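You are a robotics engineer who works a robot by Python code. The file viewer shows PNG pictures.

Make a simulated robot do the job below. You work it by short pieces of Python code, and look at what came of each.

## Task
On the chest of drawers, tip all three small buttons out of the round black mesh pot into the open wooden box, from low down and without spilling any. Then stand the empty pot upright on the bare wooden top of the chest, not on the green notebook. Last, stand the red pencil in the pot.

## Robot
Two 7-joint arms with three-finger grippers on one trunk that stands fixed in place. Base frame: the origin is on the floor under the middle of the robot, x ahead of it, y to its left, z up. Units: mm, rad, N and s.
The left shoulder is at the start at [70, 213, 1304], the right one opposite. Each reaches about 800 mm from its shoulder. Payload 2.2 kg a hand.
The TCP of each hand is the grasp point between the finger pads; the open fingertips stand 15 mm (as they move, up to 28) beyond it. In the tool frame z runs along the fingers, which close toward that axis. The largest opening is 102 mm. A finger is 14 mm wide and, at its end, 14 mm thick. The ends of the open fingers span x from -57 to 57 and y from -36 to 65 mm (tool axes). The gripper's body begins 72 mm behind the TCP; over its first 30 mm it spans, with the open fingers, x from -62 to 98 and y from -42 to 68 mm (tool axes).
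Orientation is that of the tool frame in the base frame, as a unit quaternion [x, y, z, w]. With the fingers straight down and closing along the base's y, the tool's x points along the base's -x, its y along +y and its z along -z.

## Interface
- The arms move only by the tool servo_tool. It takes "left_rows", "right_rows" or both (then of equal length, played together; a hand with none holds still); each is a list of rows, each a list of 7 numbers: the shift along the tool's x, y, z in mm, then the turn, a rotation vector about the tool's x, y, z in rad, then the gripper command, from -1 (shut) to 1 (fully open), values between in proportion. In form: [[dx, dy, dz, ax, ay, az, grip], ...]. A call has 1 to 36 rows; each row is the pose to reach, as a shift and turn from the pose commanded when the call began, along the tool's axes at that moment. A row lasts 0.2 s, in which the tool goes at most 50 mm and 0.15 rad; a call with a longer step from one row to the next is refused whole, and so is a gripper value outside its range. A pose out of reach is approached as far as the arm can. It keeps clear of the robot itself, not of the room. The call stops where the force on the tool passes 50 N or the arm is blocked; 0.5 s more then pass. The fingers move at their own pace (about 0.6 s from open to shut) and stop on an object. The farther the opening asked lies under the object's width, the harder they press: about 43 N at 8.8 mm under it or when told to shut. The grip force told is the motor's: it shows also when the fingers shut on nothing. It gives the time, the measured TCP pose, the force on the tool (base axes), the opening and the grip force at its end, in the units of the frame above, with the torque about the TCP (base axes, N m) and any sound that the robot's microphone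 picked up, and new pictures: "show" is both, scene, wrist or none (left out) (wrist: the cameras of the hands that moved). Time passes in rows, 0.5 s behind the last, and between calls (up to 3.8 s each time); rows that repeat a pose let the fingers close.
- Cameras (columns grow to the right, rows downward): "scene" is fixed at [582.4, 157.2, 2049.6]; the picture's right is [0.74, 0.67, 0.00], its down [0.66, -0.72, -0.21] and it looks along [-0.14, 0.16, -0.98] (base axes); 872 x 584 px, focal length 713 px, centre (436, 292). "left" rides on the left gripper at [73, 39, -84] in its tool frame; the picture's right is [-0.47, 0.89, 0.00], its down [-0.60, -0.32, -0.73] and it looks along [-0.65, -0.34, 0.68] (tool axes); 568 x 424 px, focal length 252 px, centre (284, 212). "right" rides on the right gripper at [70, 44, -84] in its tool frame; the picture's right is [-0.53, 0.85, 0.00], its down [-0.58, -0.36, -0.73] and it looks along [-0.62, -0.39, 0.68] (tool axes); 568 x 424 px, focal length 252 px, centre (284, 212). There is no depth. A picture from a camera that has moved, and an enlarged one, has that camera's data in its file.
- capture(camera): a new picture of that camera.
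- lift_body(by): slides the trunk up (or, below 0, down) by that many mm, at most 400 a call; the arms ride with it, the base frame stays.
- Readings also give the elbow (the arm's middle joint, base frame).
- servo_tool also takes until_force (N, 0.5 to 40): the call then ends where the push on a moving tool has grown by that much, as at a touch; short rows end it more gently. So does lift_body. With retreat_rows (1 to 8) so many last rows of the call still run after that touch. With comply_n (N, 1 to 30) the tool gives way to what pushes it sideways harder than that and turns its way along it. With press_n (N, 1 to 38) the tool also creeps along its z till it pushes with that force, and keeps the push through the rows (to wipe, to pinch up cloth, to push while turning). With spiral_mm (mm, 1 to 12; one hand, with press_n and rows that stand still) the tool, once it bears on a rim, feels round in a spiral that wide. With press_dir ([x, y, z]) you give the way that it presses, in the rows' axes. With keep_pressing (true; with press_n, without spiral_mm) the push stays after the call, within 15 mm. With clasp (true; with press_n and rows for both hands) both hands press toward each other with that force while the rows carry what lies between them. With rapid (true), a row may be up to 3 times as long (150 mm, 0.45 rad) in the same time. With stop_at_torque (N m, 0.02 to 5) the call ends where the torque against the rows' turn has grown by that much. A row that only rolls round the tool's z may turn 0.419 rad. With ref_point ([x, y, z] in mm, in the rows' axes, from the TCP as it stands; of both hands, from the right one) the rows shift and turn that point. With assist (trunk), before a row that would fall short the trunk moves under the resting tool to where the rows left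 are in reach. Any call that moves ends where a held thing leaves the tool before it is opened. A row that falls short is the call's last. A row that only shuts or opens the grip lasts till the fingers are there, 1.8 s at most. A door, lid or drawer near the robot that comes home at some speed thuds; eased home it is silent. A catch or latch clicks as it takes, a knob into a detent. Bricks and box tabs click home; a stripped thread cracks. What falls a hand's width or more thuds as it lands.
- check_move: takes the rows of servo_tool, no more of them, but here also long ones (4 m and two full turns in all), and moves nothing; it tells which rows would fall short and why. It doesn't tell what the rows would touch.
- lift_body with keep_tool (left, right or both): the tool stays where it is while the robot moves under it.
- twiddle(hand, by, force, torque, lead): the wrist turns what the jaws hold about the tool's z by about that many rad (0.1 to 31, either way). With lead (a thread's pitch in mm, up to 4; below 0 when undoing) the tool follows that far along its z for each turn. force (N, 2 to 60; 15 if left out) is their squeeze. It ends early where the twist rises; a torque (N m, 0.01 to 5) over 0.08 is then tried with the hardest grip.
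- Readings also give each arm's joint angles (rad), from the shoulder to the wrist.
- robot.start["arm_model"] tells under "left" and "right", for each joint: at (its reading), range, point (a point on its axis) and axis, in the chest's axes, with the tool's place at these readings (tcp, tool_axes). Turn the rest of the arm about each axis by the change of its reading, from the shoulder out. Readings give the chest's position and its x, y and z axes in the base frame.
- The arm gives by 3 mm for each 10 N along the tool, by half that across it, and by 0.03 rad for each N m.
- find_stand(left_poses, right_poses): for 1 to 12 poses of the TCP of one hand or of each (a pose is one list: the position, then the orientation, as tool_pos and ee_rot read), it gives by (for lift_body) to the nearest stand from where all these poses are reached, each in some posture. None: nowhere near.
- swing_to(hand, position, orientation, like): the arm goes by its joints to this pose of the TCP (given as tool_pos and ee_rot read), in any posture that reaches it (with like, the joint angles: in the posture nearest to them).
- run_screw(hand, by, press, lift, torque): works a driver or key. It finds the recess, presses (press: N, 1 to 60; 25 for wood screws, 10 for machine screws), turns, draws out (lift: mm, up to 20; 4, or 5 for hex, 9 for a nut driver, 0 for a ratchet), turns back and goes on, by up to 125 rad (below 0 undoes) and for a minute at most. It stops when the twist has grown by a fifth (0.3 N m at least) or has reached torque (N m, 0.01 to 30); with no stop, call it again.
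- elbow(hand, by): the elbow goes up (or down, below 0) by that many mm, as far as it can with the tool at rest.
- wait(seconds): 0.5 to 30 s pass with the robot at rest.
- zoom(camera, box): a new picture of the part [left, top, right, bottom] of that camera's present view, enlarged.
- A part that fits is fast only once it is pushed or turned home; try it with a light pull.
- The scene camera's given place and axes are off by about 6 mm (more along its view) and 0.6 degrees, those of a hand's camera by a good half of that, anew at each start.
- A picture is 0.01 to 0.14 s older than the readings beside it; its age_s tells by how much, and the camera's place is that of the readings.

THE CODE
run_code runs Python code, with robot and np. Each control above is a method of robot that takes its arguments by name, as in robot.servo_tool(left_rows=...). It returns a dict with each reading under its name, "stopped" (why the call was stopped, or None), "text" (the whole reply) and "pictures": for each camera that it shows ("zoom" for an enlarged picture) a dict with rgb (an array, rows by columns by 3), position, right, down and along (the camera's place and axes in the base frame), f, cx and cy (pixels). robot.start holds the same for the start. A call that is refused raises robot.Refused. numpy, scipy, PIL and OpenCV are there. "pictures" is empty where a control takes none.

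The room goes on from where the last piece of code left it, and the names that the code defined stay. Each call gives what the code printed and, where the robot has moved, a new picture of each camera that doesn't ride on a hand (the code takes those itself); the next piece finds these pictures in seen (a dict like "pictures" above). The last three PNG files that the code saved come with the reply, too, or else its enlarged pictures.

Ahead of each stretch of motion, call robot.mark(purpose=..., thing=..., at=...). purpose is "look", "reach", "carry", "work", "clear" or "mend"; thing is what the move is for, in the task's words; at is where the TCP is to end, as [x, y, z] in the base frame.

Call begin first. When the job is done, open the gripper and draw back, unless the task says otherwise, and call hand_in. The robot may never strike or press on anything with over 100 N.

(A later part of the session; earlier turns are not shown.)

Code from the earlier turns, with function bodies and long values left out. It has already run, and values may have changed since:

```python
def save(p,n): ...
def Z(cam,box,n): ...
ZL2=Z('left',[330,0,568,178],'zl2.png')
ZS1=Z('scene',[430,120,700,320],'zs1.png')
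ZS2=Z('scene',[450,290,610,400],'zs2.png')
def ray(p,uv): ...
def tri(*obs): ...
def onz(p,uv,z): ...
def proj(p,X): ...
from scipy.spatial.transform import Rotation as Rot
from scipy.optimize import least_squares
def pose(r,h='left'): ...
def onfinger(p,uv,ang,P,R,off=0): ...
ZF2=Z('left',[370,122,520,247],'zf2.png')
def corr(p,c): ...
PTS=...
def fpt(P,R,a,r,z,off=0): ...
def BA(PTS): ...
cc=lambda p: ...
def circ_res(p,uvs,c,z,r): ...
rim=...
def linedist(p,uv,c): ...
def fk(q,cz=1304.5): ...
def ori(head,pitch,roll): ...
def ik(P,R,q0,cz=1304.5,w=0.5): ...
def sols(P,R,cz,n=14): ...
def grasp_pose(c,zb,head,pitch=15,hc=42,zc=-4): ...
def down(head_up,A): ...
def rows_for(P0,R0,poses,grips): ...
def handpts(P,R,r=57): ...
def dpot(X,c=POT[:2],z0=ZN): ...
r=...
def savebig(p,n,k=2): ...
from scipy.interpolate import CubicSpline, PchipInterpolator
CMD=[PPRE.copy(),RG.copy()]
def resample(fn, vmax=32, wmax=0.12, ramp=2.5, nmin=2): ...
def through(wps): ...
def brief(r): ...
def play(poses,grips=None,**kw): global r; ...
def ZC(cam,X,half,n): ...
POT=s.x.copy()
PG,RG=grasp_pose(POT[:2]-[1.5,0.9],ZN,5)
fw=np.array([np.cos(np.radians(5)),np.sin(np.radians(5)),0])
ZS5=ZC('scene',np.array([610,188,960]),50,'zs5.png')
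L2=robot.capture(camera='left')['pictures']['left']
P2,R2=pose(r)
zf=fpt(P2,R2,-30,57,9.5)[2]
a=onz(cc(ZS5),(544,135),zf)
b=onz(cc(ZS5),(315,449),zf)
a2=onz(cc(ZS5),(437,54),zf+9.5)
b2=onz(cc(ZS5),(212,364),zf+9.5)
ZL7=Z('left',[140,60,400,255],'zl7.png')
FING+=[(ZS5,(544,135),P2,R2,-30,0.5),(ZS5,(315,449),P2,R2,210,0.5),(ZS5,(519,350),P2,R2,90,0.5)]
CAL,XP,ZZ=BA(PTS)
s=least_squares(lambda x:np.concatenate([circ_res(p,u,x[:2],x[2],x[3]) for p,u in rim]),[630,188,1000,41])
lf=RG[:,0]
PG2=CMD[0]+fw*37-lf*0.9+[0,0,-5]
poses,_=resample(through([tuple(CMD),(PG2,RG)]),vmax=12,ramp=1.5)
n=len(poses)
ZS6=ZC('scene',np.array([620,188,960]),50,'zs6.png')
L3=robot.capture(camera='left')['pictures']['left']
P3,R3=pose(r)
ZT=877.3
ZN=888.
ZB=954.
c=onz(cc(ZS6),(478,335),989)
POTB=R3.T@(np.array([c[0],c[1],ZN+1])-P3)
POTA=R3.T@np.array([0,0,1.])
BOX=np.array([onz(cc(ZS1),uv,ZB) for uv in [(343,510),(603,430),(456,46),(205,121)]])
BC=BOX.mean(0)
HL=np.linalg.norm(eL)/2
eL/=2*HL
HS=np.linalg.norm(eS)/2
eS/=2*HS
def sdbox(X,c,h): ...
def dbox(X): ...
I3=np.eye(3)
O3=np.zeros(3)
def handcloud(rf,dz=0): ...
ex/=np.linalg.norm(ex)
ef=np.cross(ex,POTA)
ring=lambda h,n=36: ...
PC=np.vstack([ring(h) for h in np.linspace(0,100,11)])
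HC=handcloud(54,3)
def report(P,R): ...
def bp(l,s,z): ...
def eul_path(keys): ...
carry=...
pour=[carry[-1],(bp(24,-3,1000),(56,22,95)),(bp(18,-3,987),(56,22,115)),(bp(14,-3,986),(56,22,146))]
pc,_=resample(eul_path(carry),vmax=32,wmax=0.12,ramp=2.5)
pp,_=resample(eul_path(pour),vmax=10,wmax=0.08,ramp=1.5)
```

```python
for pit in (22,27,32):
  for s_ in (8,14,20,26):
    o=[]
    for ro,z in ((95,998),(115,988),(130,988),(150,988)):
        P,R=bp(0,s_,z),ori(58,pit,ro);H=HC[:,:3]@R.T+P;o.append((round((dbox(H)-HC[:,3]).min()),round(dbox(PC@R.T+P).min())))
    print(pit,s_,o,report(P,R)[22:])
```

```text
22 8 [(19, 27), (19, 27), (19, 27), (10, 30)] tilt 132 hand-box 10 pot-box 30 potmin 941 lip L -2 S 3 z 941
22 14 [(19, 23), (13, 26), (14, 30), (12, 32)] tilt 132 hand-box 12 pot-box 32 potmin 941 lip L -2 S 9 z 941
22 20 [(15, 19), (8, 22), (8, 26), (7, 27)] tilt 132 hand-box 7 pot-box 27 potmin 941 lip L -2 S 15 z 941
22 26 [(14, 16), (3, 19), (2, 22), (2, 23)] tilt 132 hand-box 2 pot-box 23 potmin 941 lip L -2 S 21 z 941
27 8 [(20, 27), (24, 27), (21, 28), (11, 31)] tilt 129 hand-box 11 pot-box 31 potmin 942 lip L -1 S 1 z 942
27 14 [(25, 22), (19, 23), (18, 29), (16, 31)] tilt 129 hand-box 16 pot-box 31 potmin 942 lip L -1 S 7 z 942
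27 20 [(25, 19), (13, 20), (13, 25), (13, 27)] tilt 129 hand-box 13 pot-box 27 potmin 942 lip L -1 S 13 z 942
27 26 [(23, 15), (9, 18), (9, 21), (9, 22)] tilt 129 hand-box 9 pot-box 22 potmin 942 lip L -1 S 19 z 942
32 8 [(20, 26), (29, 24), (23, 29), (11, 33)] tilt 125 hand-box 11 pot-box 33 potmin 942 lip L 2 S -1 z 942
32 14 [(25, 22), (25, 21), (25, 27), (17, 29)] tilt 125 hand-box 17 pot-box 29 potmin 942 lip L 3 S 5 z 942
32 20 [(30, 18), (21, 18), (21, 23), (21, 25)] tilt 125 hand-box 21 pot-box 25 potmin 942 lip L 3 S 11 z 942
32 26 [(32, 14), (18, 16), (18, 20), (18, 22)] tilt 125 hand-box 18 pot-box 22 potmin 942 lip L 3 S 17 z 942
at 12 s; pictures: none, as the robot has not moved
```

```python
carry=[(CMD[0],(5,15,0)),(CMD[0]+[-4,6,50],(6,15,0)),(np.array([588,340,1062.]),(24,17,5)),(bp(55,-28,1058),(48,21,35)),(bp(12,11,1030),(58,25,72))]
pour=[carry[-1],(bp(8,13,999),(58,26,95)),(bp(3,13,988),(58,26,115)),(bp(-2,13,987),(58,26,150))]
pc,_=resample(eul_path(carry),vmax=32,wmax=0.12,ramp=2.5);pp,_=resample(eul_path(pour),vmax=10,wmax=0.08,ramp=1.5)
for P,R in (pc+pp)[9::2]: print(report(P,R))
robot.mark(purpose='carry',thing='round black mesh pot',at=carry[-1][0].tolist())
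play(pc)
ZS7=ZC('scene',BC,100,'zs7.png')
L4=robot.capture(camera='left')['pictures']['left'];L4['cam']=1;savebig(L4,'l4.png')
```

```text
P [ 565.6  387.3 1061.7] tilt 9 hand-box 79 pot-box 49 potmin 990 lip L 207 S -118 z 1088
P [ 536.2  441.7 1060.7] tilt 18 hand-box 64 pot-box 34 potmin 986 lip L 159 S -85 z 1081
P [ 508.8  494.5 1058.8] tilt 30 hand-box 52 pot-box 31 potmin 982 lip L 113 S -51 z 1069
P [ 495.8  529.  1053. ] tilt 43 hand-box 47 pot-box 39 potmin 979 lip L 85 S -28 z 1052
P [ 488.7  550.3 1041.4] tilt 56 hand-box 38 pot-box 48 potmin 973 lip L 66 S -12 z 1029
P [ 486.6  560.8 1031.2] tilt 66 hand-box 34 pot-box 41 potmin 971 lip L 56 S -4 z 1011
P [ 486.5  562.  1027.4] tilt 69 hand-box 32 pot-box 38 potmin 969 lip L 54 S -4 z 1005
P [ 485.7  563.5 1013.3] tilt 77 hand-box 26 pot-box 31 potmin 962 lip L 49 S -4 z 986
P [ 484.7  564.9 1002.5] tilt 84 hand-box 24 pot-box 25 potmin 960 lip L 42 S -6 z 970
P [483.2 566.2 995.2] tilt 92 hand-box 23 pot-box 23 potmin 958 lip L 34 S -5 z 958
P [481.1 567.3 989.7] tilt 99 hand-box 19 pot-box 23 potmin 949 lip L 26 S -5 z 949
P [479.4 568.3 987.9] tilt 107 hand-box 19 pot-box 26 potmin 945 lip L 18 S -4 z 945
P [478.  569.  987.4] tilt 113 hand-box 18 pot-box 28 potmin 943 lip L 12 S -1 z 943
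P [476.9 569.7 987.2] tilt 120 hand-box 17 pot-box 30 potmin 941 lip L 4 S 0 z 941
P [475.9 570.3 987. ] tilt 126 hand-box 17 pot-box 31 potmin 941 lip L -1 S 4 z 941
P [475.5 570.5 987. ] tilt 129 hand-box 15 pot-box 31 potmin 941 lip L -3 S 7 z 940
t 17.1 stop None pos [486.2, 560.5, 1029.8] F [0.2, 0.1, -1.6] T [0.02, 0.0, -0.03] w 89.1 gf 20.6 q [0.51, 1.274, -0.929, 1.796, 0.044, -1.372, -0.998] chest [-0.7, 0.2, 1304.3]
  > left joints allow a turn about the tool's z of: [2.094, -6.109]
  meas-cmd [-0.3 -1.3 -0.2] [ 0.5 -2.7 -1. ]
zs7.png (584, 872, 3) 2078.8 96.2 522.4
at 17 s; pictures: scene, zs7.png, l4.png
```

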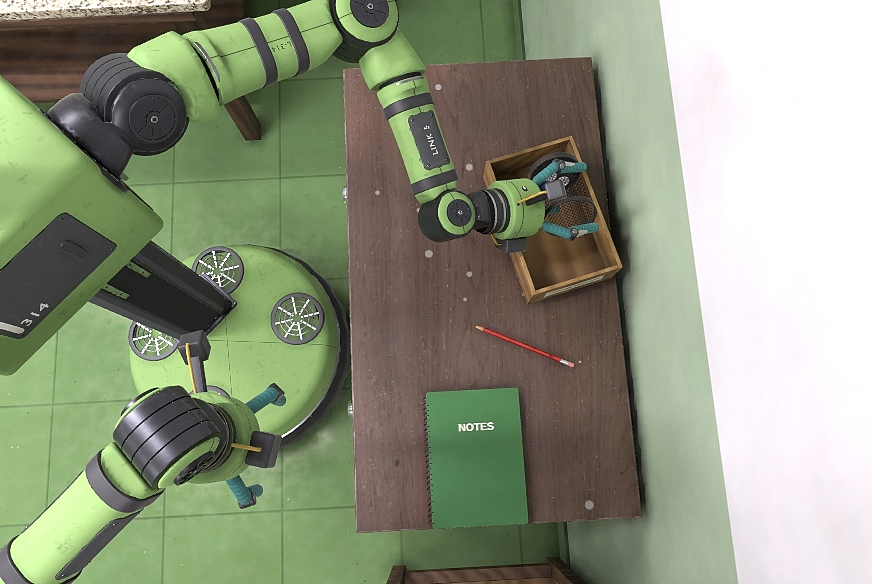

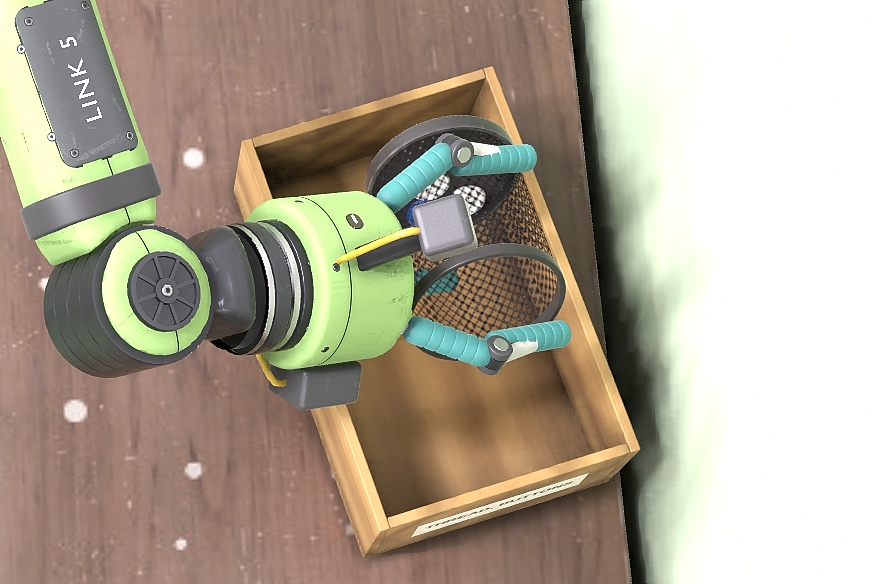

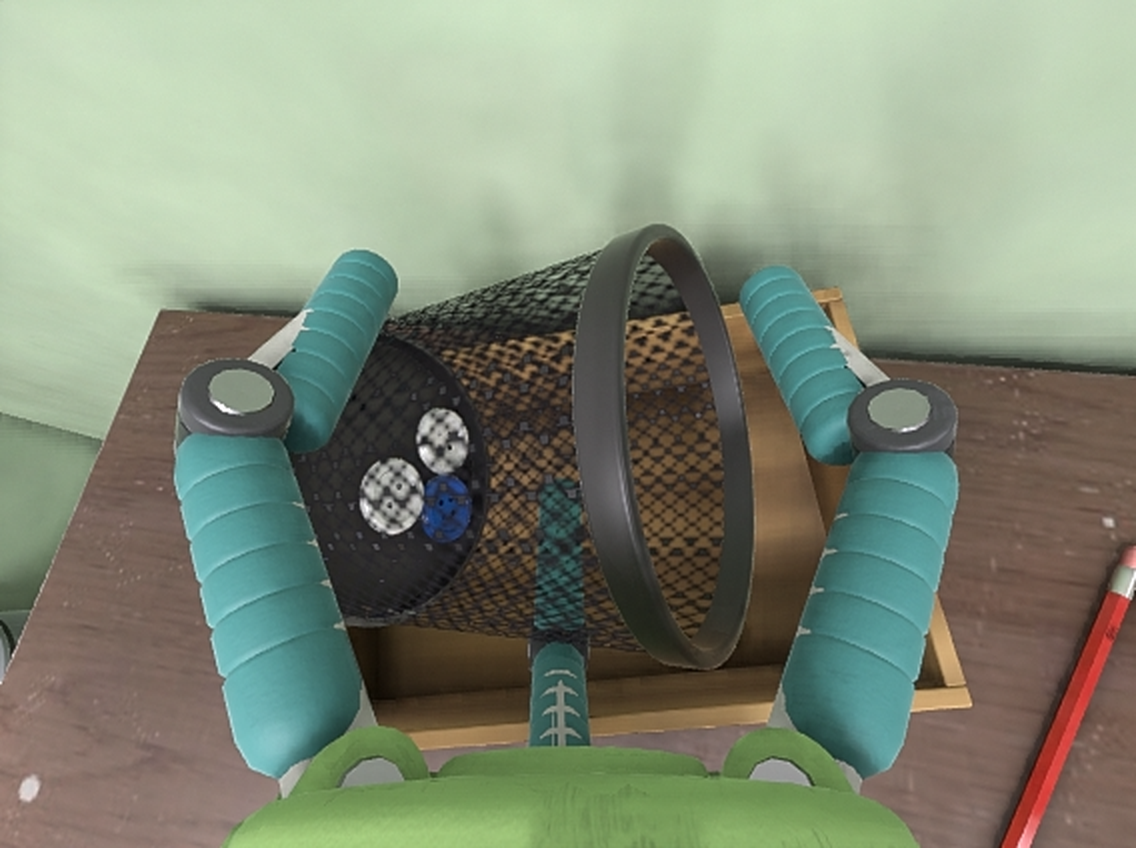

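```python
print(proj(cc(L4),BOX[:2])*2,'seen (971,706),(842,287)')
a=tri((cc(ZS1),(343,510)),(cc(L4),(485.5,353)),(cc(ZL2),(186,318)));b=tri((cc(ZS1),(603,430)),(cc(L4),(421,143.5)),(cc(ZF2),(411,50)));print(a,b,BOX[:2])
ZL8=Z('left',[440,240,568,424],'zl8.png');ZL8['cam']=1
if np.linalg.norm(a[0]-BOX[0])<6 and np.linalg.norm(b[0]-BOX[1])<6:
    robot.mark(purpose='work',thing='tip the three small buttons into the open wooden box',at=pour[-1][0].tolist())
    play(pp)
    ZS8=ZC('scene',BC,100,'zs8.png')
    L5=robot.capture(camera='left')['pictures']['left'];L5['cam']=1;savebig(L5,'l5.png')
```

```text
[[976.8 706.7]
 [842.8 287.2]] seen (971,706),(842,287)
(array([533.6, 436.1, 954.4]), [1.0, 1.0, 1.1]) (array([609.4, 563.9, 953.3]), [0.3, 0.3, 0.5]) [[533.8 435.3 954. ]
 [609.4 563.4 954. ]]
zl8.png (424, 568, 3) 581.7 -86.4 -64.5
t 21.4 stop None pos [476.0, 571.0, 987.2] F [-0.3, -0.2, -1.8] T [-0.03, -0.02, -0.02] w 89.1 gf 21.4 q [0.627, 1.272, -1.187, 1.707, 0.024, -1.293, -2.211] chest [-0.6, 0.3, 1304.3]
  > left joints allow a turn about the tool's z of: [0.873, -6.283]
  meas-cmd [0.5 0.5 0.2] [-0.5  2.  -0.8]
zs8.png (584, 872, 3) 2078.8 96.2 522.4
at 21 s; pictures: scene, zl8.png, zs8.png, l5.png
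```

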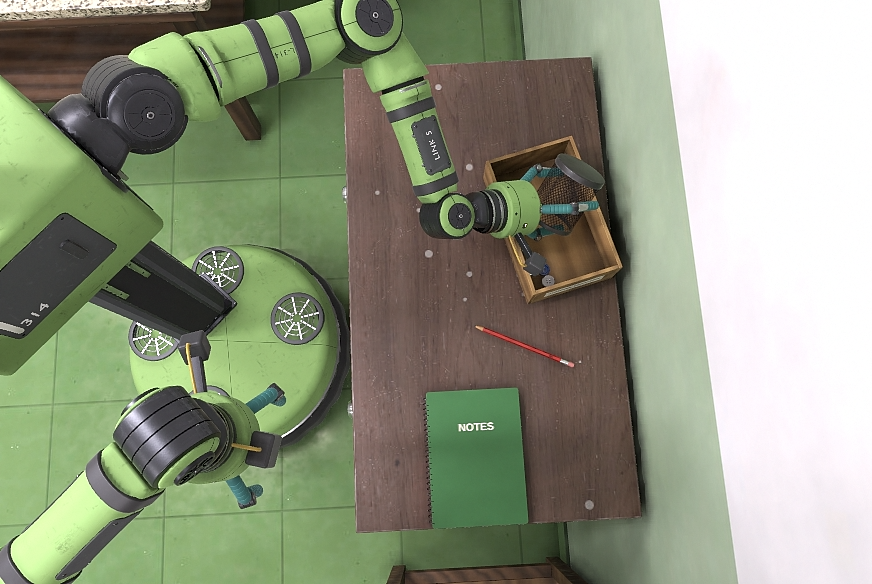

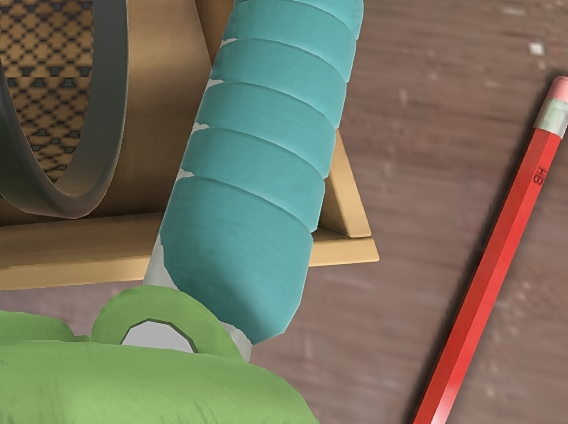

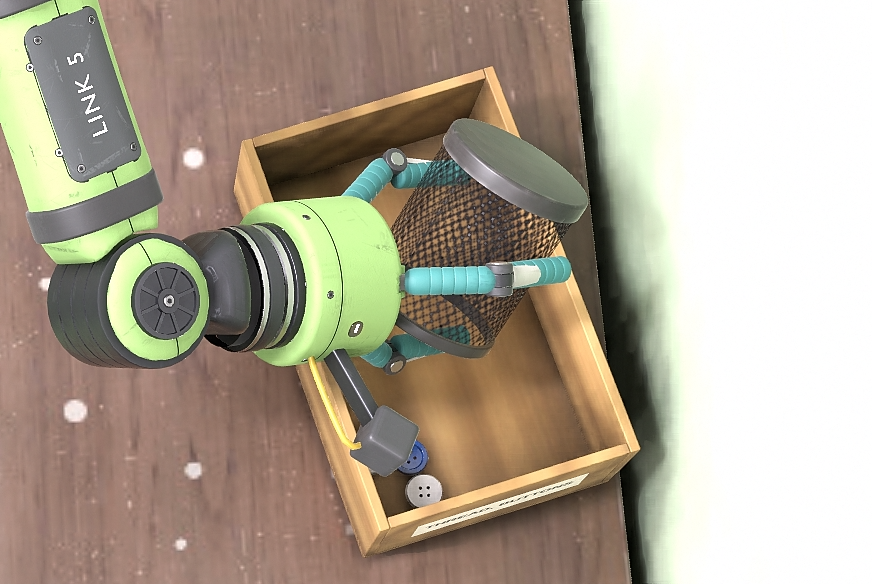

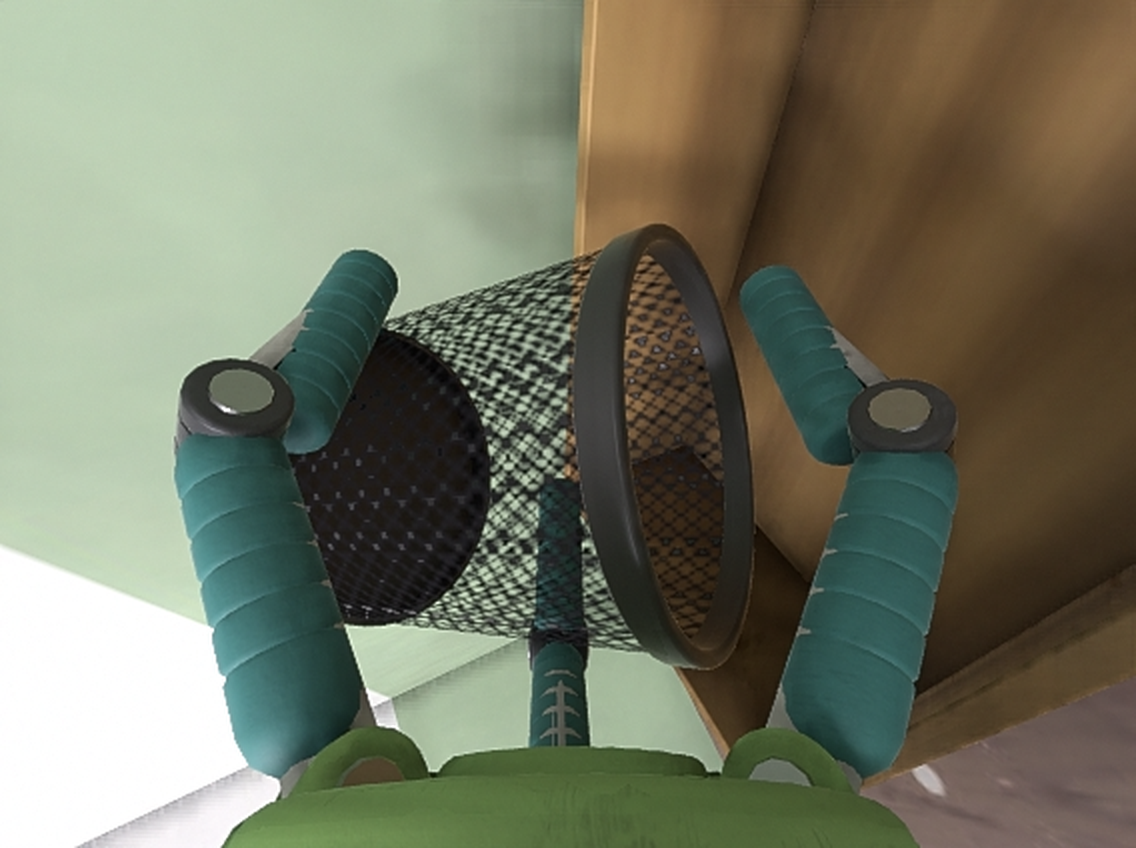

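```python
PEN=np.array([onz(cc(ZS2),uv,ZT+3.6) for uv in [(139,189),(670,400)]]);pu=(PEN[1]-PEN[0]);PLEN=np.linalg.norm(pu);pu/=PLEN;PH=np.degrees(np.arctan2(pu[1],pu[0]));print(PEN,PLEN,PH)
SPOT=np.array([438,278,ZT]);HS_=-5
RS=ori(HS_,15,0);PS=SPOT-RS@POTB;print(PS)
back=[(CMD[0],(58,26,150)),(bp(4,12,1012),(57,25,118)),(bp(14,2,1046),(52,22,75)),(np.array([468,470,1056.]),(34,18,28)),(np.array([452,345,1030.]),(7,15,2)),(PS+[0,3,42],(HS_,15,0)),(PS+[0,0,9],(HS_,15,0))]
pb,_=resample(eul_path(back),vmax=32,wmax=0.135,ramp=2.5);print(len(pb))
for P,R in pb[::2]: print(report(P,R))
GP=PEN[0]+pu*42
# hand yaw such that tool angle -60 points to the pencil tip  (tool angle 120 to the eraser)
RP=ori(PH+30,90,0);print(np.allclose(RP,down(PH+180,-60)))
f0=np.array([np.cos(np.radians(HS_)),np.sin(np.radians(HS_)),0])
topen=[(PS,(HS_,15,0)),(PS-f0*34+[0,0,8],(HS_,15,0)),(PS-f0*36+[0,2,62],(HS_+2,18,0)),(np.array([455,308,1040.]),(14,42,0)),(np.array([515,350,1010.]),(42,78,0)),(np.array([*GP[:2],945]),(PH+30,90,0))]
po,_=resample(eul_path(topen),vmax=28,wmax=0.13)
def dpot2(X,c,z0):
    dr=np.abs(np.hypot(X[:,0]-c[0],X[:,1]-c[1])-39.5)-1.5;dz=X[:,2]-(z0+100)
    return np.hypot(np.maximum(dr,0),np.maximum(dz,0))
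HO=handcloud(58)
print([round((dpot2(HO[:,:3]@R.T+P,SPOT,ZT)-HO[:,3]).min()) for P,R in po])
test=pb[2::4]+[pb[-1],(PS,RS)]+po[2::3]+[(np.array([*GP[:2],ZT+26]),RP)]
for hi in (-75,):
    ins=[(np.array([*GP[:2],ZT+26]),(PH-180,90,150)),(np.array([*GP[:2],ZT+95]),(PH-178,88,150)),(np.array([480,335,1090.]),(-120,55,150)),(np.array([435,292,1135.]),(hi,15,150)),(np.array([435,292,1015.]),(hi,15,150))]
    pi_,_=resample(eul_path(ins));t2=test+pi_[2::3]+[pi_[-1]];print(len(t2))
    print(robot.check_move(left_rows=rows_for(CMD[0],CMD[1],t2,0.7))['text'])
```

```text
[[492.3 348.2 880.9]
 [657.3 408.6 880.9]] 175.73948203787316 20.119631642666082
[446.9 276.3 944.2]
26
P [475.7 570.5 988.2] tilt 129 hand-box 16 pot-box 32 potmin 942 lip L -1 S 7 z 942
P [477.7 569.4 997.8] tilt 121 hand-box 23 pot-box 38 potmin 952 lip L 4 S 1 z 952
P [ 479.8  567.1 1009.9] tilt 109 hand-box 31 pot-box 43 potmin 966 lip L 16 S -4 z 966
P [ 481.6  564.  1023.4] tilt 97 hand-box 44 pot-box 50 potmin 984 lip L 30 S -8 z 984
P [ 483.1  559.3 1037.6] tilt 83 hand-box 45 pot-box 53 potmin 993 lip L 43 S -13 z 1005
P [ 483.7  551.9 1046.6] tilt 69 hand-box 43 pot-box 55 potmin 988 lip L 55 S -20 z 1024
P [ 480.5  533.5 1051.4] tilt 54 hand-box 42 pot-box 46 potmin 982 lip L 66 S -38 z 1040
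P [ 474.   502.7 1054.9] tilt 39 hand-box 42 pot-box 27 potmin 979 lip L 76 S -71 z 1057
P [ 466.8  462.1 1055.7] tilt 24 hand-box 53 pot-box 27 potmin 979 lip L 85 S -114 z 1070
P [ 459.4  410.  1047.7] tilt 11 hand-box 69 pot-box 36 potmin 975 lip L 96 S -167 z 1073
P [ 452.5  349.8 1031.6] tilt 2 hand-box 81 pot-box 77 potmin 963 lip L 104 S -230 z 1063
P [ 447.8  293.2 1004.7] tilt 0 hand-box 115 pot-box 128 potmin 938 lip L 76 S -273 z 1038
P [446.9 276.4 959.5] tilt 0 hand-box 128 pot-box 143 potmin 892 lip L 76 S -240 z 992
True
[1, 1, 7, 7, 5, 12, 20, 26, 28, 27, 26, 27, 31, 37, 46, 49, 50, 50, 50]
24
left hand would fall short: row 19, 20, 22, 23, 24 (row 19: joint 7 at its end (1 is at the shoulder); short by 11.0 mm and 1.85 rad; another posture of the arm reaches the last pose; with assist the robot looks for a place from which the rows are in reach)
at 21 s; pictures: scene
```

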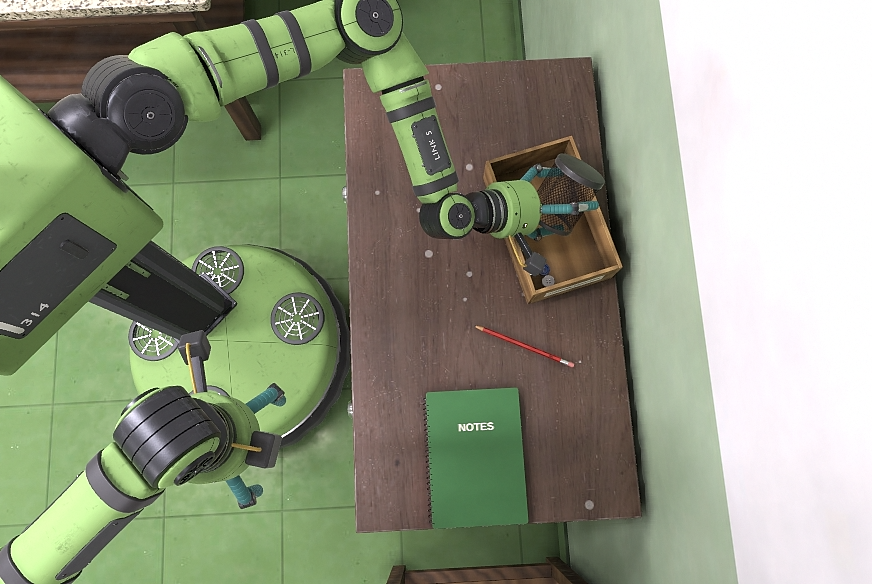

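```python
def unwrap(rows):
    prev=np.zeros(3);out=[]
    for row in rows:
        v=np.array(row[3:6]);n=np.linalg.norm(v)
        if n>1e-6:
            w=v*(1-2*np.pi/n)
            if np.linalg.norm(w-prev)<np.linalg.norm(v-prev): v=w
        prev=v;out.append(row[:3]+v.tolist()+row[6:])
    return out
rw=unwrap(rows_for(CMD[0],CMD[1],t2,0.7));print([round(float(np.linalg.norm(x[3:6])),2) for x in rw])
print(robot.check_move(left_rows=rw)['text'])
```

```text
[0.24, 0.77, 1.3, 1.81, 2.22, 2.33, 2.33, 2.33, 2.32, 2.26, 2.23, 2.3, 2.45, 2.58, 2.58, 2.6, 2.77, 3.0, 3.26, 3.52, 3.79, 3.96, 3.96, 3.96]
every row is in reach
at 21 s; pictures: scene
```

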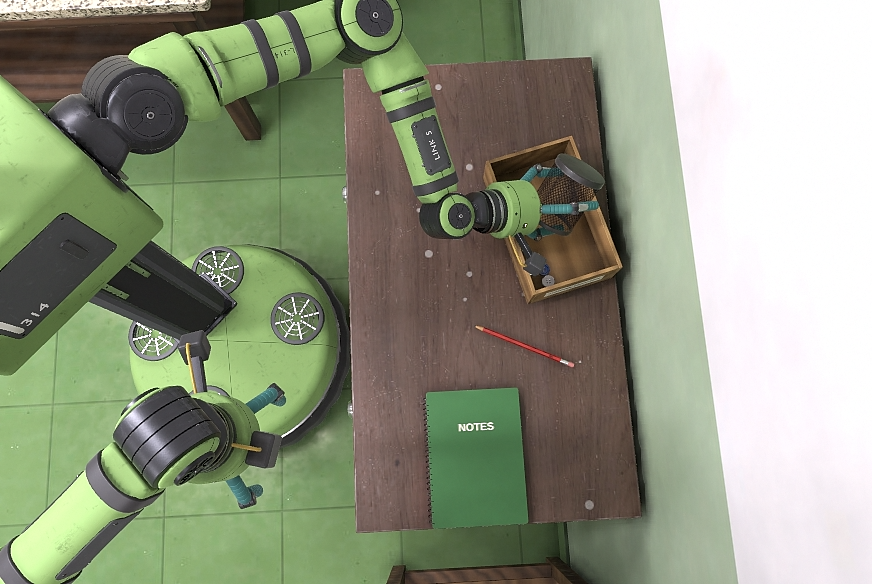

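```python
robot.mark(purpose='carry',thing='empty pot to the bare wooden top',at=PS.tolist())
play(pb)
ZS9=ZC('scene',BC,100,'zs9.png')
L6=robot.capture(camera='left')['pictures']['left'];L6['cam']=1;savebig(L6,'l6.png')
```

```text
t 27.1 stop None pos [445.8, 276.6, 953.7] F [0.2, 1.1, -1.3] T [-0.03, 0.01, -0.01] w 89.1 gf 20.7 q [0.162, 1.168, -1.138, 2.047, -0.998, -0.888, 0.461] chest [-0.7, 0.2, 1304.6]
  > left joints allow a turn about the tool's z of: [3.491, -5.585]
  meas-cmd [-1.1  0.3  0.5] [-2.   0.9 -4.5]
zs9.png (584, 872, 3) 2078.8 96.2 522.4
at 27 s; pictures: scene, zs9.png, l6.png
```

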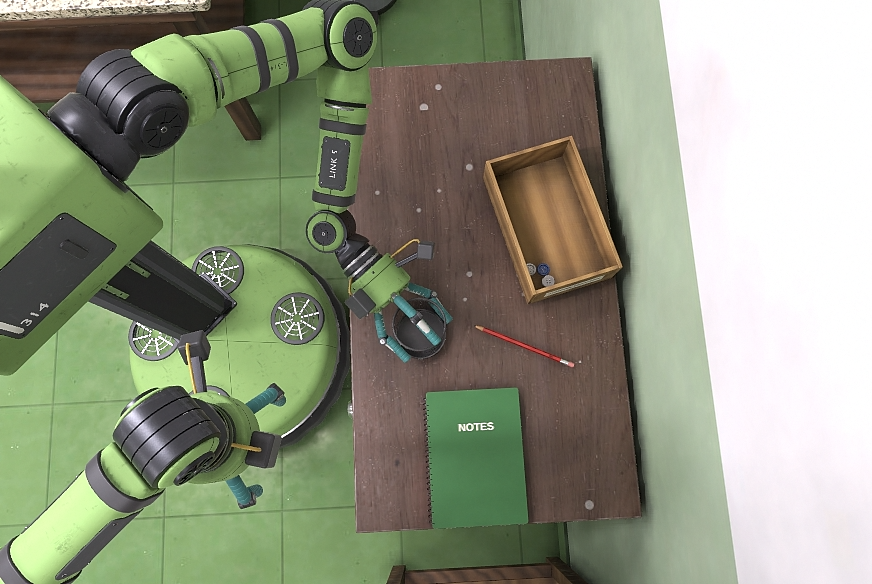

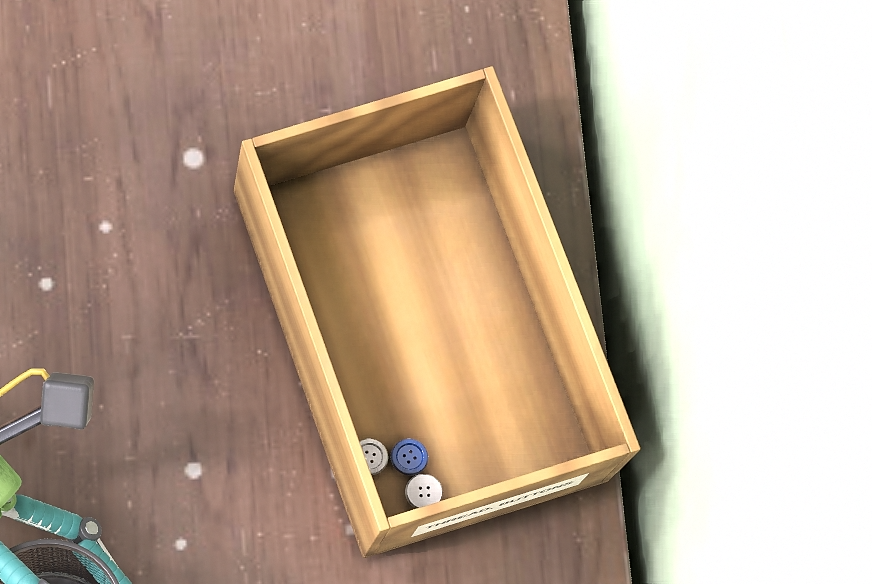

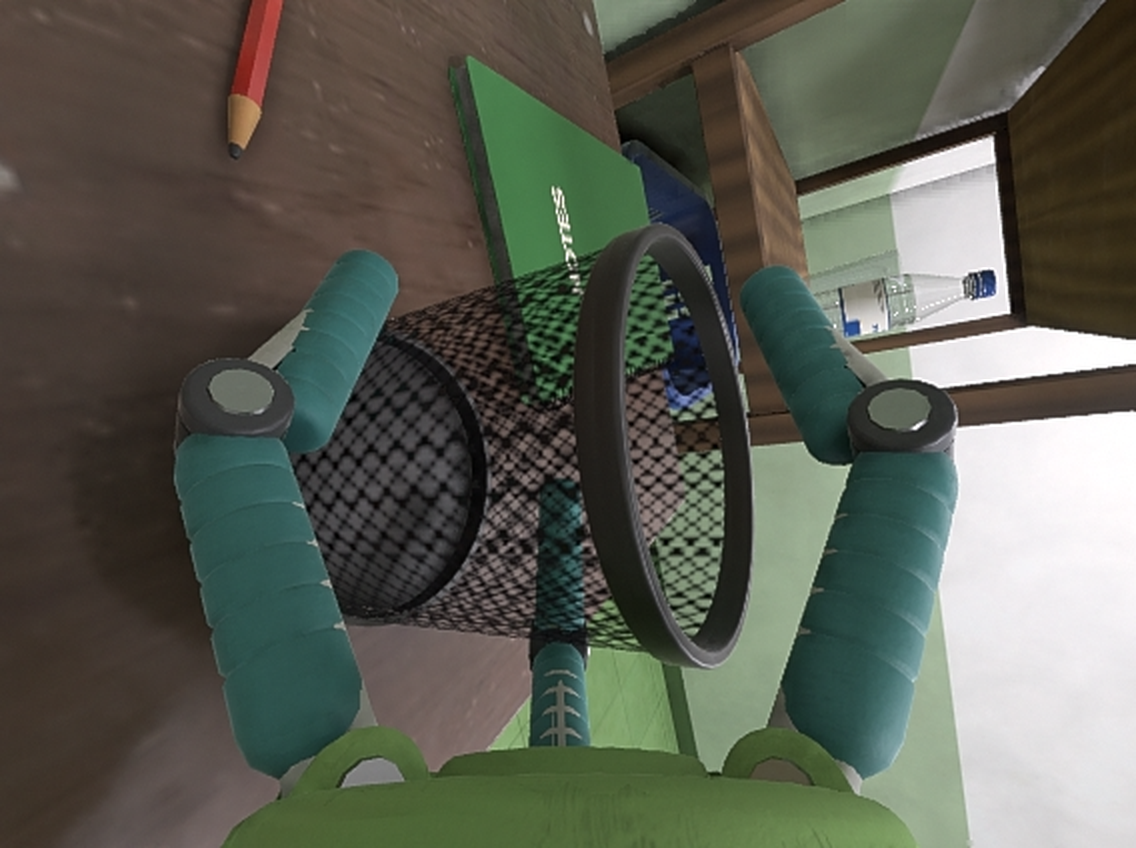

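```python
ZL9=Z('left',[70,0,190,90],'zl9.png');ZL9['cam']=1
P0=CMD[0].copy()
play([(P0+[0,0,-2.0*k],RS) for k in range(1,9)],until_force=3)
```

```text
zl9.png (424, 568, 3) 1189.2 1009.5 998.8
t 29.3 stop stopped in row 8 (left hand): the force on the tool changed by as much as was asked; the commanded pose now lies on the row's line, as far along as the tool got pos [446.4, 275.4, 943.7] F [0.5, -0.2, 0.2] T [0.03, 0.0, -0.02] w 89.1 gf 20.8 q [0.154, 1.143, -1.14, 2.012, -1.026, -0.885, 0.475] chest [-0.8, -0.0, 1304.5]
  > left joints allow a turn about the tool's z of: [3.665, -5.585]
  > stopped in row 8 (left hand): the force on the tool changed by as much as was asked; the commanded pose now lies on the row's line, as far along as the tool got
  meas-cmd [0. 0. 0.] [0. 0. 0.]
at 29 s; pictures: scene, zl9.png
```

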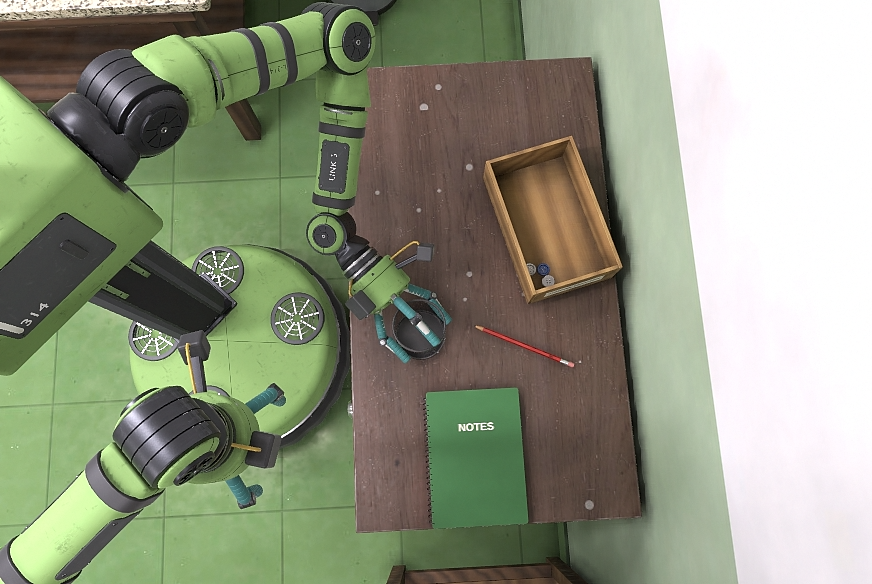

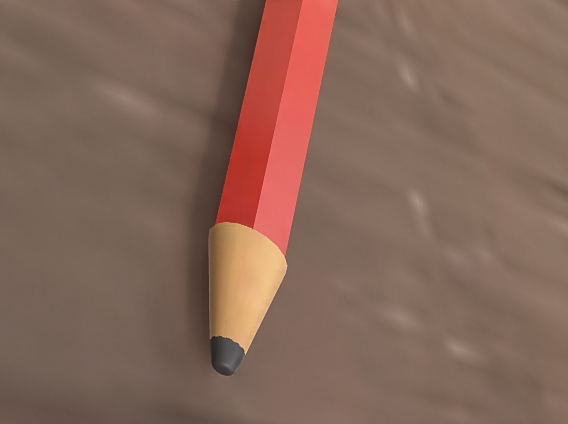

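```python
CMD[0]=np.array([PS[0],PS[1],CMD[0][2]]);CMD[1]=RS
print('tip',tri((cc(ZS2),(141,190)),(cc(ZL9),(226,368))),'cone',tri((cc(ZS2),(187,207.5)),(cc(ZL9),(249,254))))
print('ferrule',tri((cc(ZS2),(599,373)),(cc(ZL8),(550,133))))
P0=CMD[0].copy()
topen=[(P0,(HS_,15,0)),(P0-f0*40+[0,0,8],(HS_,15,0)),(P0-f0*44+[0,3,62],(HS_+1,17,0)),(np.array([452,306,1042.]),(14,42,0)),(np.array([515,350,1010.]),(42,78,0)),(np.array([*GP[:2],ZT+28+22]),(PH+30,90,0))]
po,uu=resample(eul_path(topen),vmax=28,wmax=0.13,ramp=3);n=len(po)
g=np.interp(np.arange(n),[0,7,n-5,n],[1,1,-0.45,-0.45])
print(n,[round((dpot2(HO[:,:3]@R.T+P,SPOT,ZT)-HO[:,3]).min()) for P,R in po])
print([round((dbox(handcloud(7+51*(1+gg)/2,6*(1-gg))[:,:3]@R.T+P)-HO[:,3]).min()) for (P,R),gg in zip(po,g)])
ck=robot.check_move(left_rows=rows_for(CMD[0],CMD[1],po,list(g)))['text'];print(ck)
if 'every row is in reach' in ck:
    robot.mark(purpose='clear',thing='round black mesh pot',at=po[5][0].tolist())
    play([tuple(CMD)],1.0)
    robot.mark(purpose='reach',thing='red pencil',at=[float(GP[0]),float(GP[1]),ZT+28])
    play(po,list(g))
    ZS10=ZC('scene',np.array([500,330,900]),80,'zs10.png')
    L7=robot.capture(camera='left')['pictures']['left'];L7['cam']=1;savebig(L7,'l7.png')
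```

```text
tip (array([493.1, 348.1, 882.6]), [0.0, 0.0]) cone (array([507.4, 353.6, 882.6]), [0.0, 0.0])
ferrule (array([635.4, 399.7, 883. ]), [0.2, 0.2])
20 [1, 1, 8, 10, 9, 10, 18, 25, 29, 29, 28, 27, 30, 35, 44, 49, 49, 48, 49, 48]
[123, 129, 140, 144, 145, 142, 138, 135, 133, 129, 123, 116, 105, 90, 76, 61, 53, 49, 44, 43]
every row is in reach
t 29.9 stop None pos [446.3, 275.5, 943.6] F [0.0, 0.2, 0.0] T [-0.02, 0.0, 0.01] w 99.9 gf 0.1 q [0.154, 1.143, -1.14, 2.012, -1.026, -0.885, 0.475] chest [-0.8, 0.1, 1304.6]
  > left joints allow a turn about the tool's z of: [3.665, -5.585]
  meas-cmd [-0.6 -0.8 -0.1] [-1.8  1.4 -0.5]
t 34.4 stop None pos [530.5, 361.5, 925.6] F [0.4, 0.1, 0.1] T [-0.03, 0.0, -0.01] w 26.4 gf 0.1 q [0.808, 0.747, -0.771, 1.204, 0.998, -1.569, -0.464] chest [-0.8, 0.1, 1304.6]
  > left joints allow a turn about the tool's z of: [2.618, -4.538]
  meas-cmd [-1.2 -1.1 -1.7] [-1.2  2.6  4.4]
zs10.png (584, 872, 3) 2600.7 310.1 138.8
at 34 s; pictures: scene, zs10.png, l7.png
```

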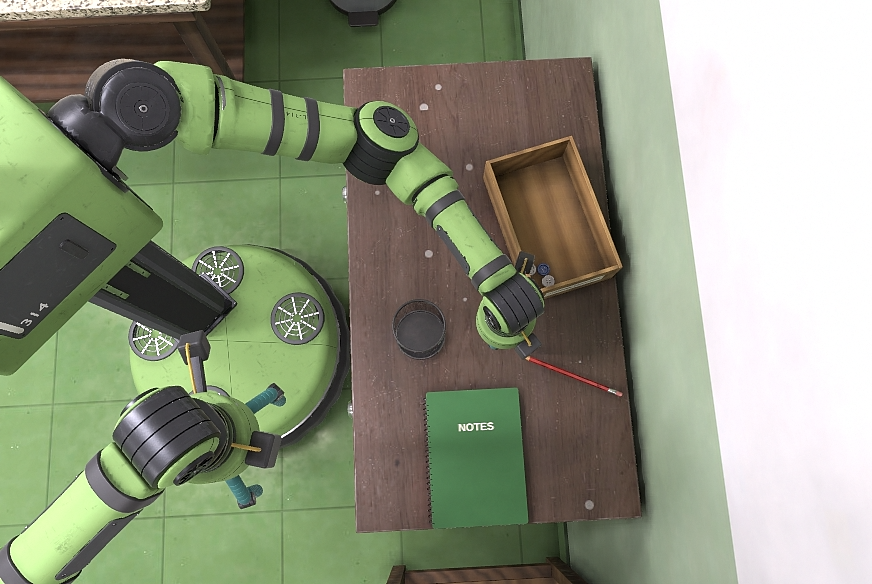

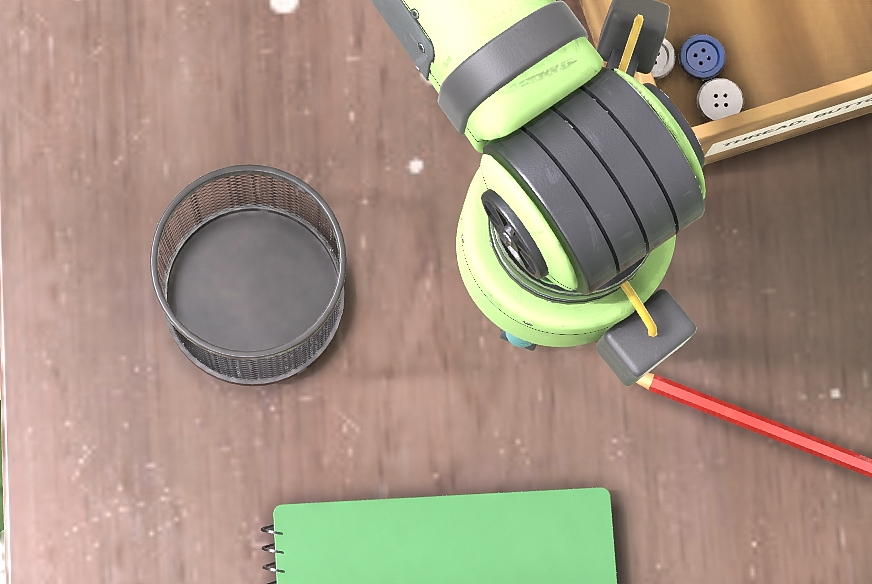

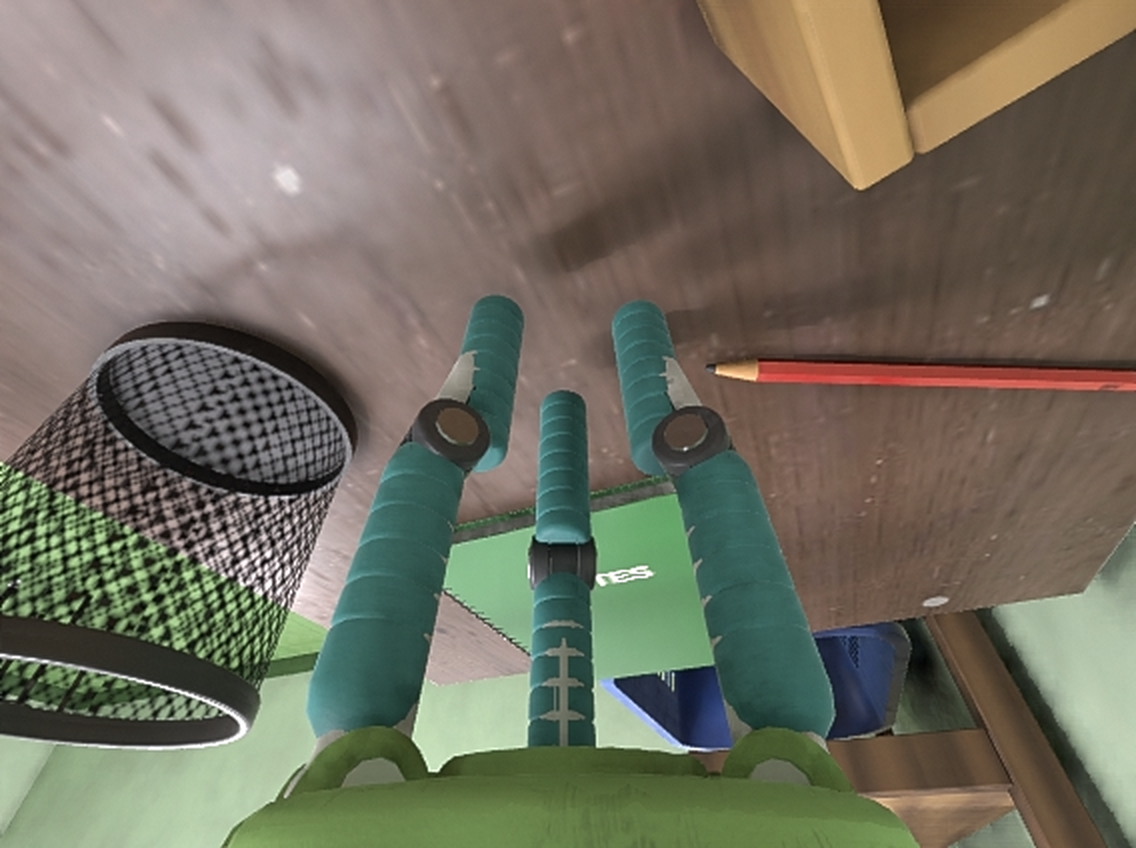

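```python
ZS11=Z('scene',[505,330,645,424],'zs11.png');ZS11['cam']=0
ZL10=Z('left',[220,110,440,274],'zl10.png');ZL10['cam']=1
ZS12=ZC('scene',SPOT+[0,0,50],45,'zs12.png')
for q4 in (0.035,0.1,0.15,0.2,0.25,0.3,0.4,0.5,0.6):
    pts=fk(np.array([0,0,0,q4,0,0,0]))[2];print(q4,np.linalg.norm(pts[5]-pts[1]))
```

```text
zs11.png (584, 872, 3) 4428.5 -427.6 -236.1
zl10.png (424, 568, 3) 651.7 165.2 263.6
zs12.png (584, 872, 3) 4625.3 539.8 45.4
0.035 580.9213114443287
0.1 582.1504474219493
0.15 582.6782574852384
0.2 582.8424849002386
0.25 582.643026546329
0.3 582.0800076661856
0.4 579.8649305337393
0.5 576.202816510672
0.6 571.102863633927
at 34 s; pictures: zs11.png, zl10.png, zs12.png
```

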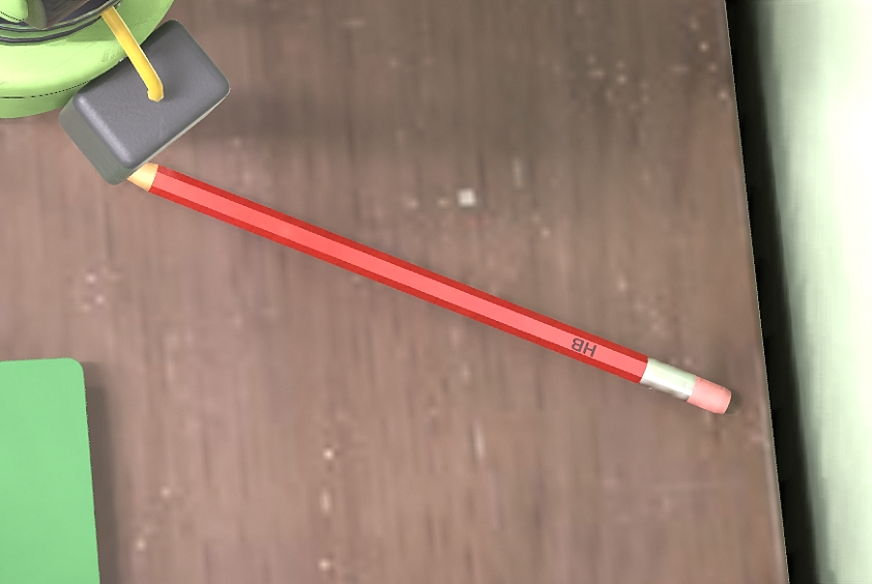

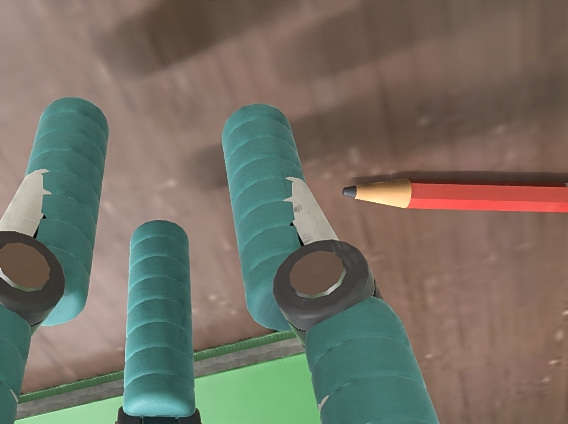

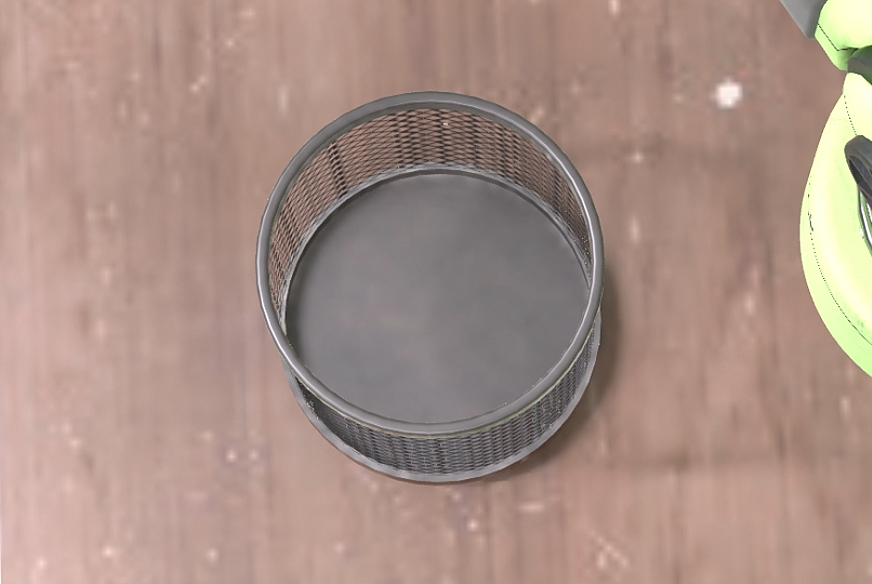

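```python
c1,e=tri((cc(ZS11),(154,178)),(cc(ZL10),(410,194.5)));print('cone',c1,e)
c1=onz(cc(ZS11),(154,178),881.5);c2=onz(cc(ZS11),(729,402),881.5);pu=(c2-c1)/np.linalg.norm(c2-c1);PH=np.degrees(np.arctan2(pu[1],pu[0]));TIP=c2-pu*175.5
print(TIP,c1,c2,PH,'left cam',onz(cc(ZL10),(343,191),881.5),onz(cc(ZL10),(560,199),881.5))
POT2=onz(cc(ZS12),(430,261),ZT+99);print('pot',POT2)
sh=np.array([69.2,213.4])
for s_ in (30,35,42):
    g_=TIP+pu*s_;print(s_,g_,np.linalg.norm(g_[:2]-sh))
side=np.array([-pu[1],pu[0],0])
def penpose(s_,tilt,zt=28):
    R=Rot.from_rotvec(-side*np.radians(tilt)).as_matrix()@ori(PH+30,90,0)
    g_=TIP+pu*s_;g_[2]=ZT
    return g_-R[:,2]*zt,R
def pl(P,R): return [float(v) for v in P]+Rot.from_matrix(R).as_quat().tolist()
for s_ in (32,38):
  for tilt in (0,2,4,6,9,12):
    P,R=penpose(s_,tilt)
    a=robot.find_stand(left_poses=[pl(P,R)])
    print(s_,tilt,np.round(R[:,2],2).tolist(),a['text'].replace('\n',' '),'|',robot.check_move(left_rows=rows_for(CMD[0],CMD[1],[(P+[0,0,20],R),(P,R)],-0.45))['text'])
```

```text
cone [595.8 367.3 883.7] [0.5, 0.5]
[581.3 362.4 881.5] [596.2 368.1 881.5] [745.6 424.1 881.5] 20.581997637672817 left cam [580.4 360.1 881.5] [634.2 379.4 881.5]
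pot [437.  277.1 976.3]
30 [609.4 373.  881.5] 563.2394301209714
35 [614.  374.8 881.5] 568.2266130221146
42 [620.6 377.2 881.5] 575.2090429501317
32 0 [0.0, 0.0, -1.0] by: None | left hand would fall short: row 1, 2 (row 1: the arm is stretched; short by 5.0 mm and 0.0 rad; the last pose is in reach with the trunk moved by -50.0 mm; with assist the robot looks for a place from which the rows are in reach)
32 2 [0.03, 0.01, -1.0] by: None | left hand would fall short: row 2 (row 2: the arm is stretched; short by 9.0 mm and 0.0 rad; the last pose is in reach with the trunk moved by -50.0 mm; with assist the robot looks for a place from which the rows are in reach)
32 4 [0.07, 0.02, -1.0] by: -200.0 | every row is in reach
32 6 [0.1, 0.04, -0.99] by: -200.0 | every row is in reach
32 9 [0.15, 0.05, -0.99] by: -200.0 | every row is in reach
32 12 [0.19, 0.07, -0.98] by: -200.0 | every row is in reach
38 0 [0.0, 0.0, -1.0] by: None | left hand would fall short: row 1, 2 (row 1: the arm is stretched; short by 11.0 mm and 0.0 rad; the last pose is in reach with the trunk moved by -100.0 mm; with assist the robot looks for a place from which the rows are in reach)
38 2 [0.03, 0.01, -1.0] by: None | left hand would fall short: row 1, 2 (row 1: the arm is stretched; short by 3.0 mm and 0.0 rad; the last pose is in reach with the trunk moved by -50.0 mm; with assist the robot looks for a place from which the rows are in reach)
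38 4 [0.07, 0.02, -1.0] by: None | every row is in reach
38 6 [0.1, 0.04, -0.99] by: -200.0 | every row is in reach
38 9 [0.15, 0.05, -0.99] by: -200.0 | every row is in reach
38 12 [0.19, 0.07, -0.98] by: -200.0 | every row is in reach
at 34 s; pictures: scene
```

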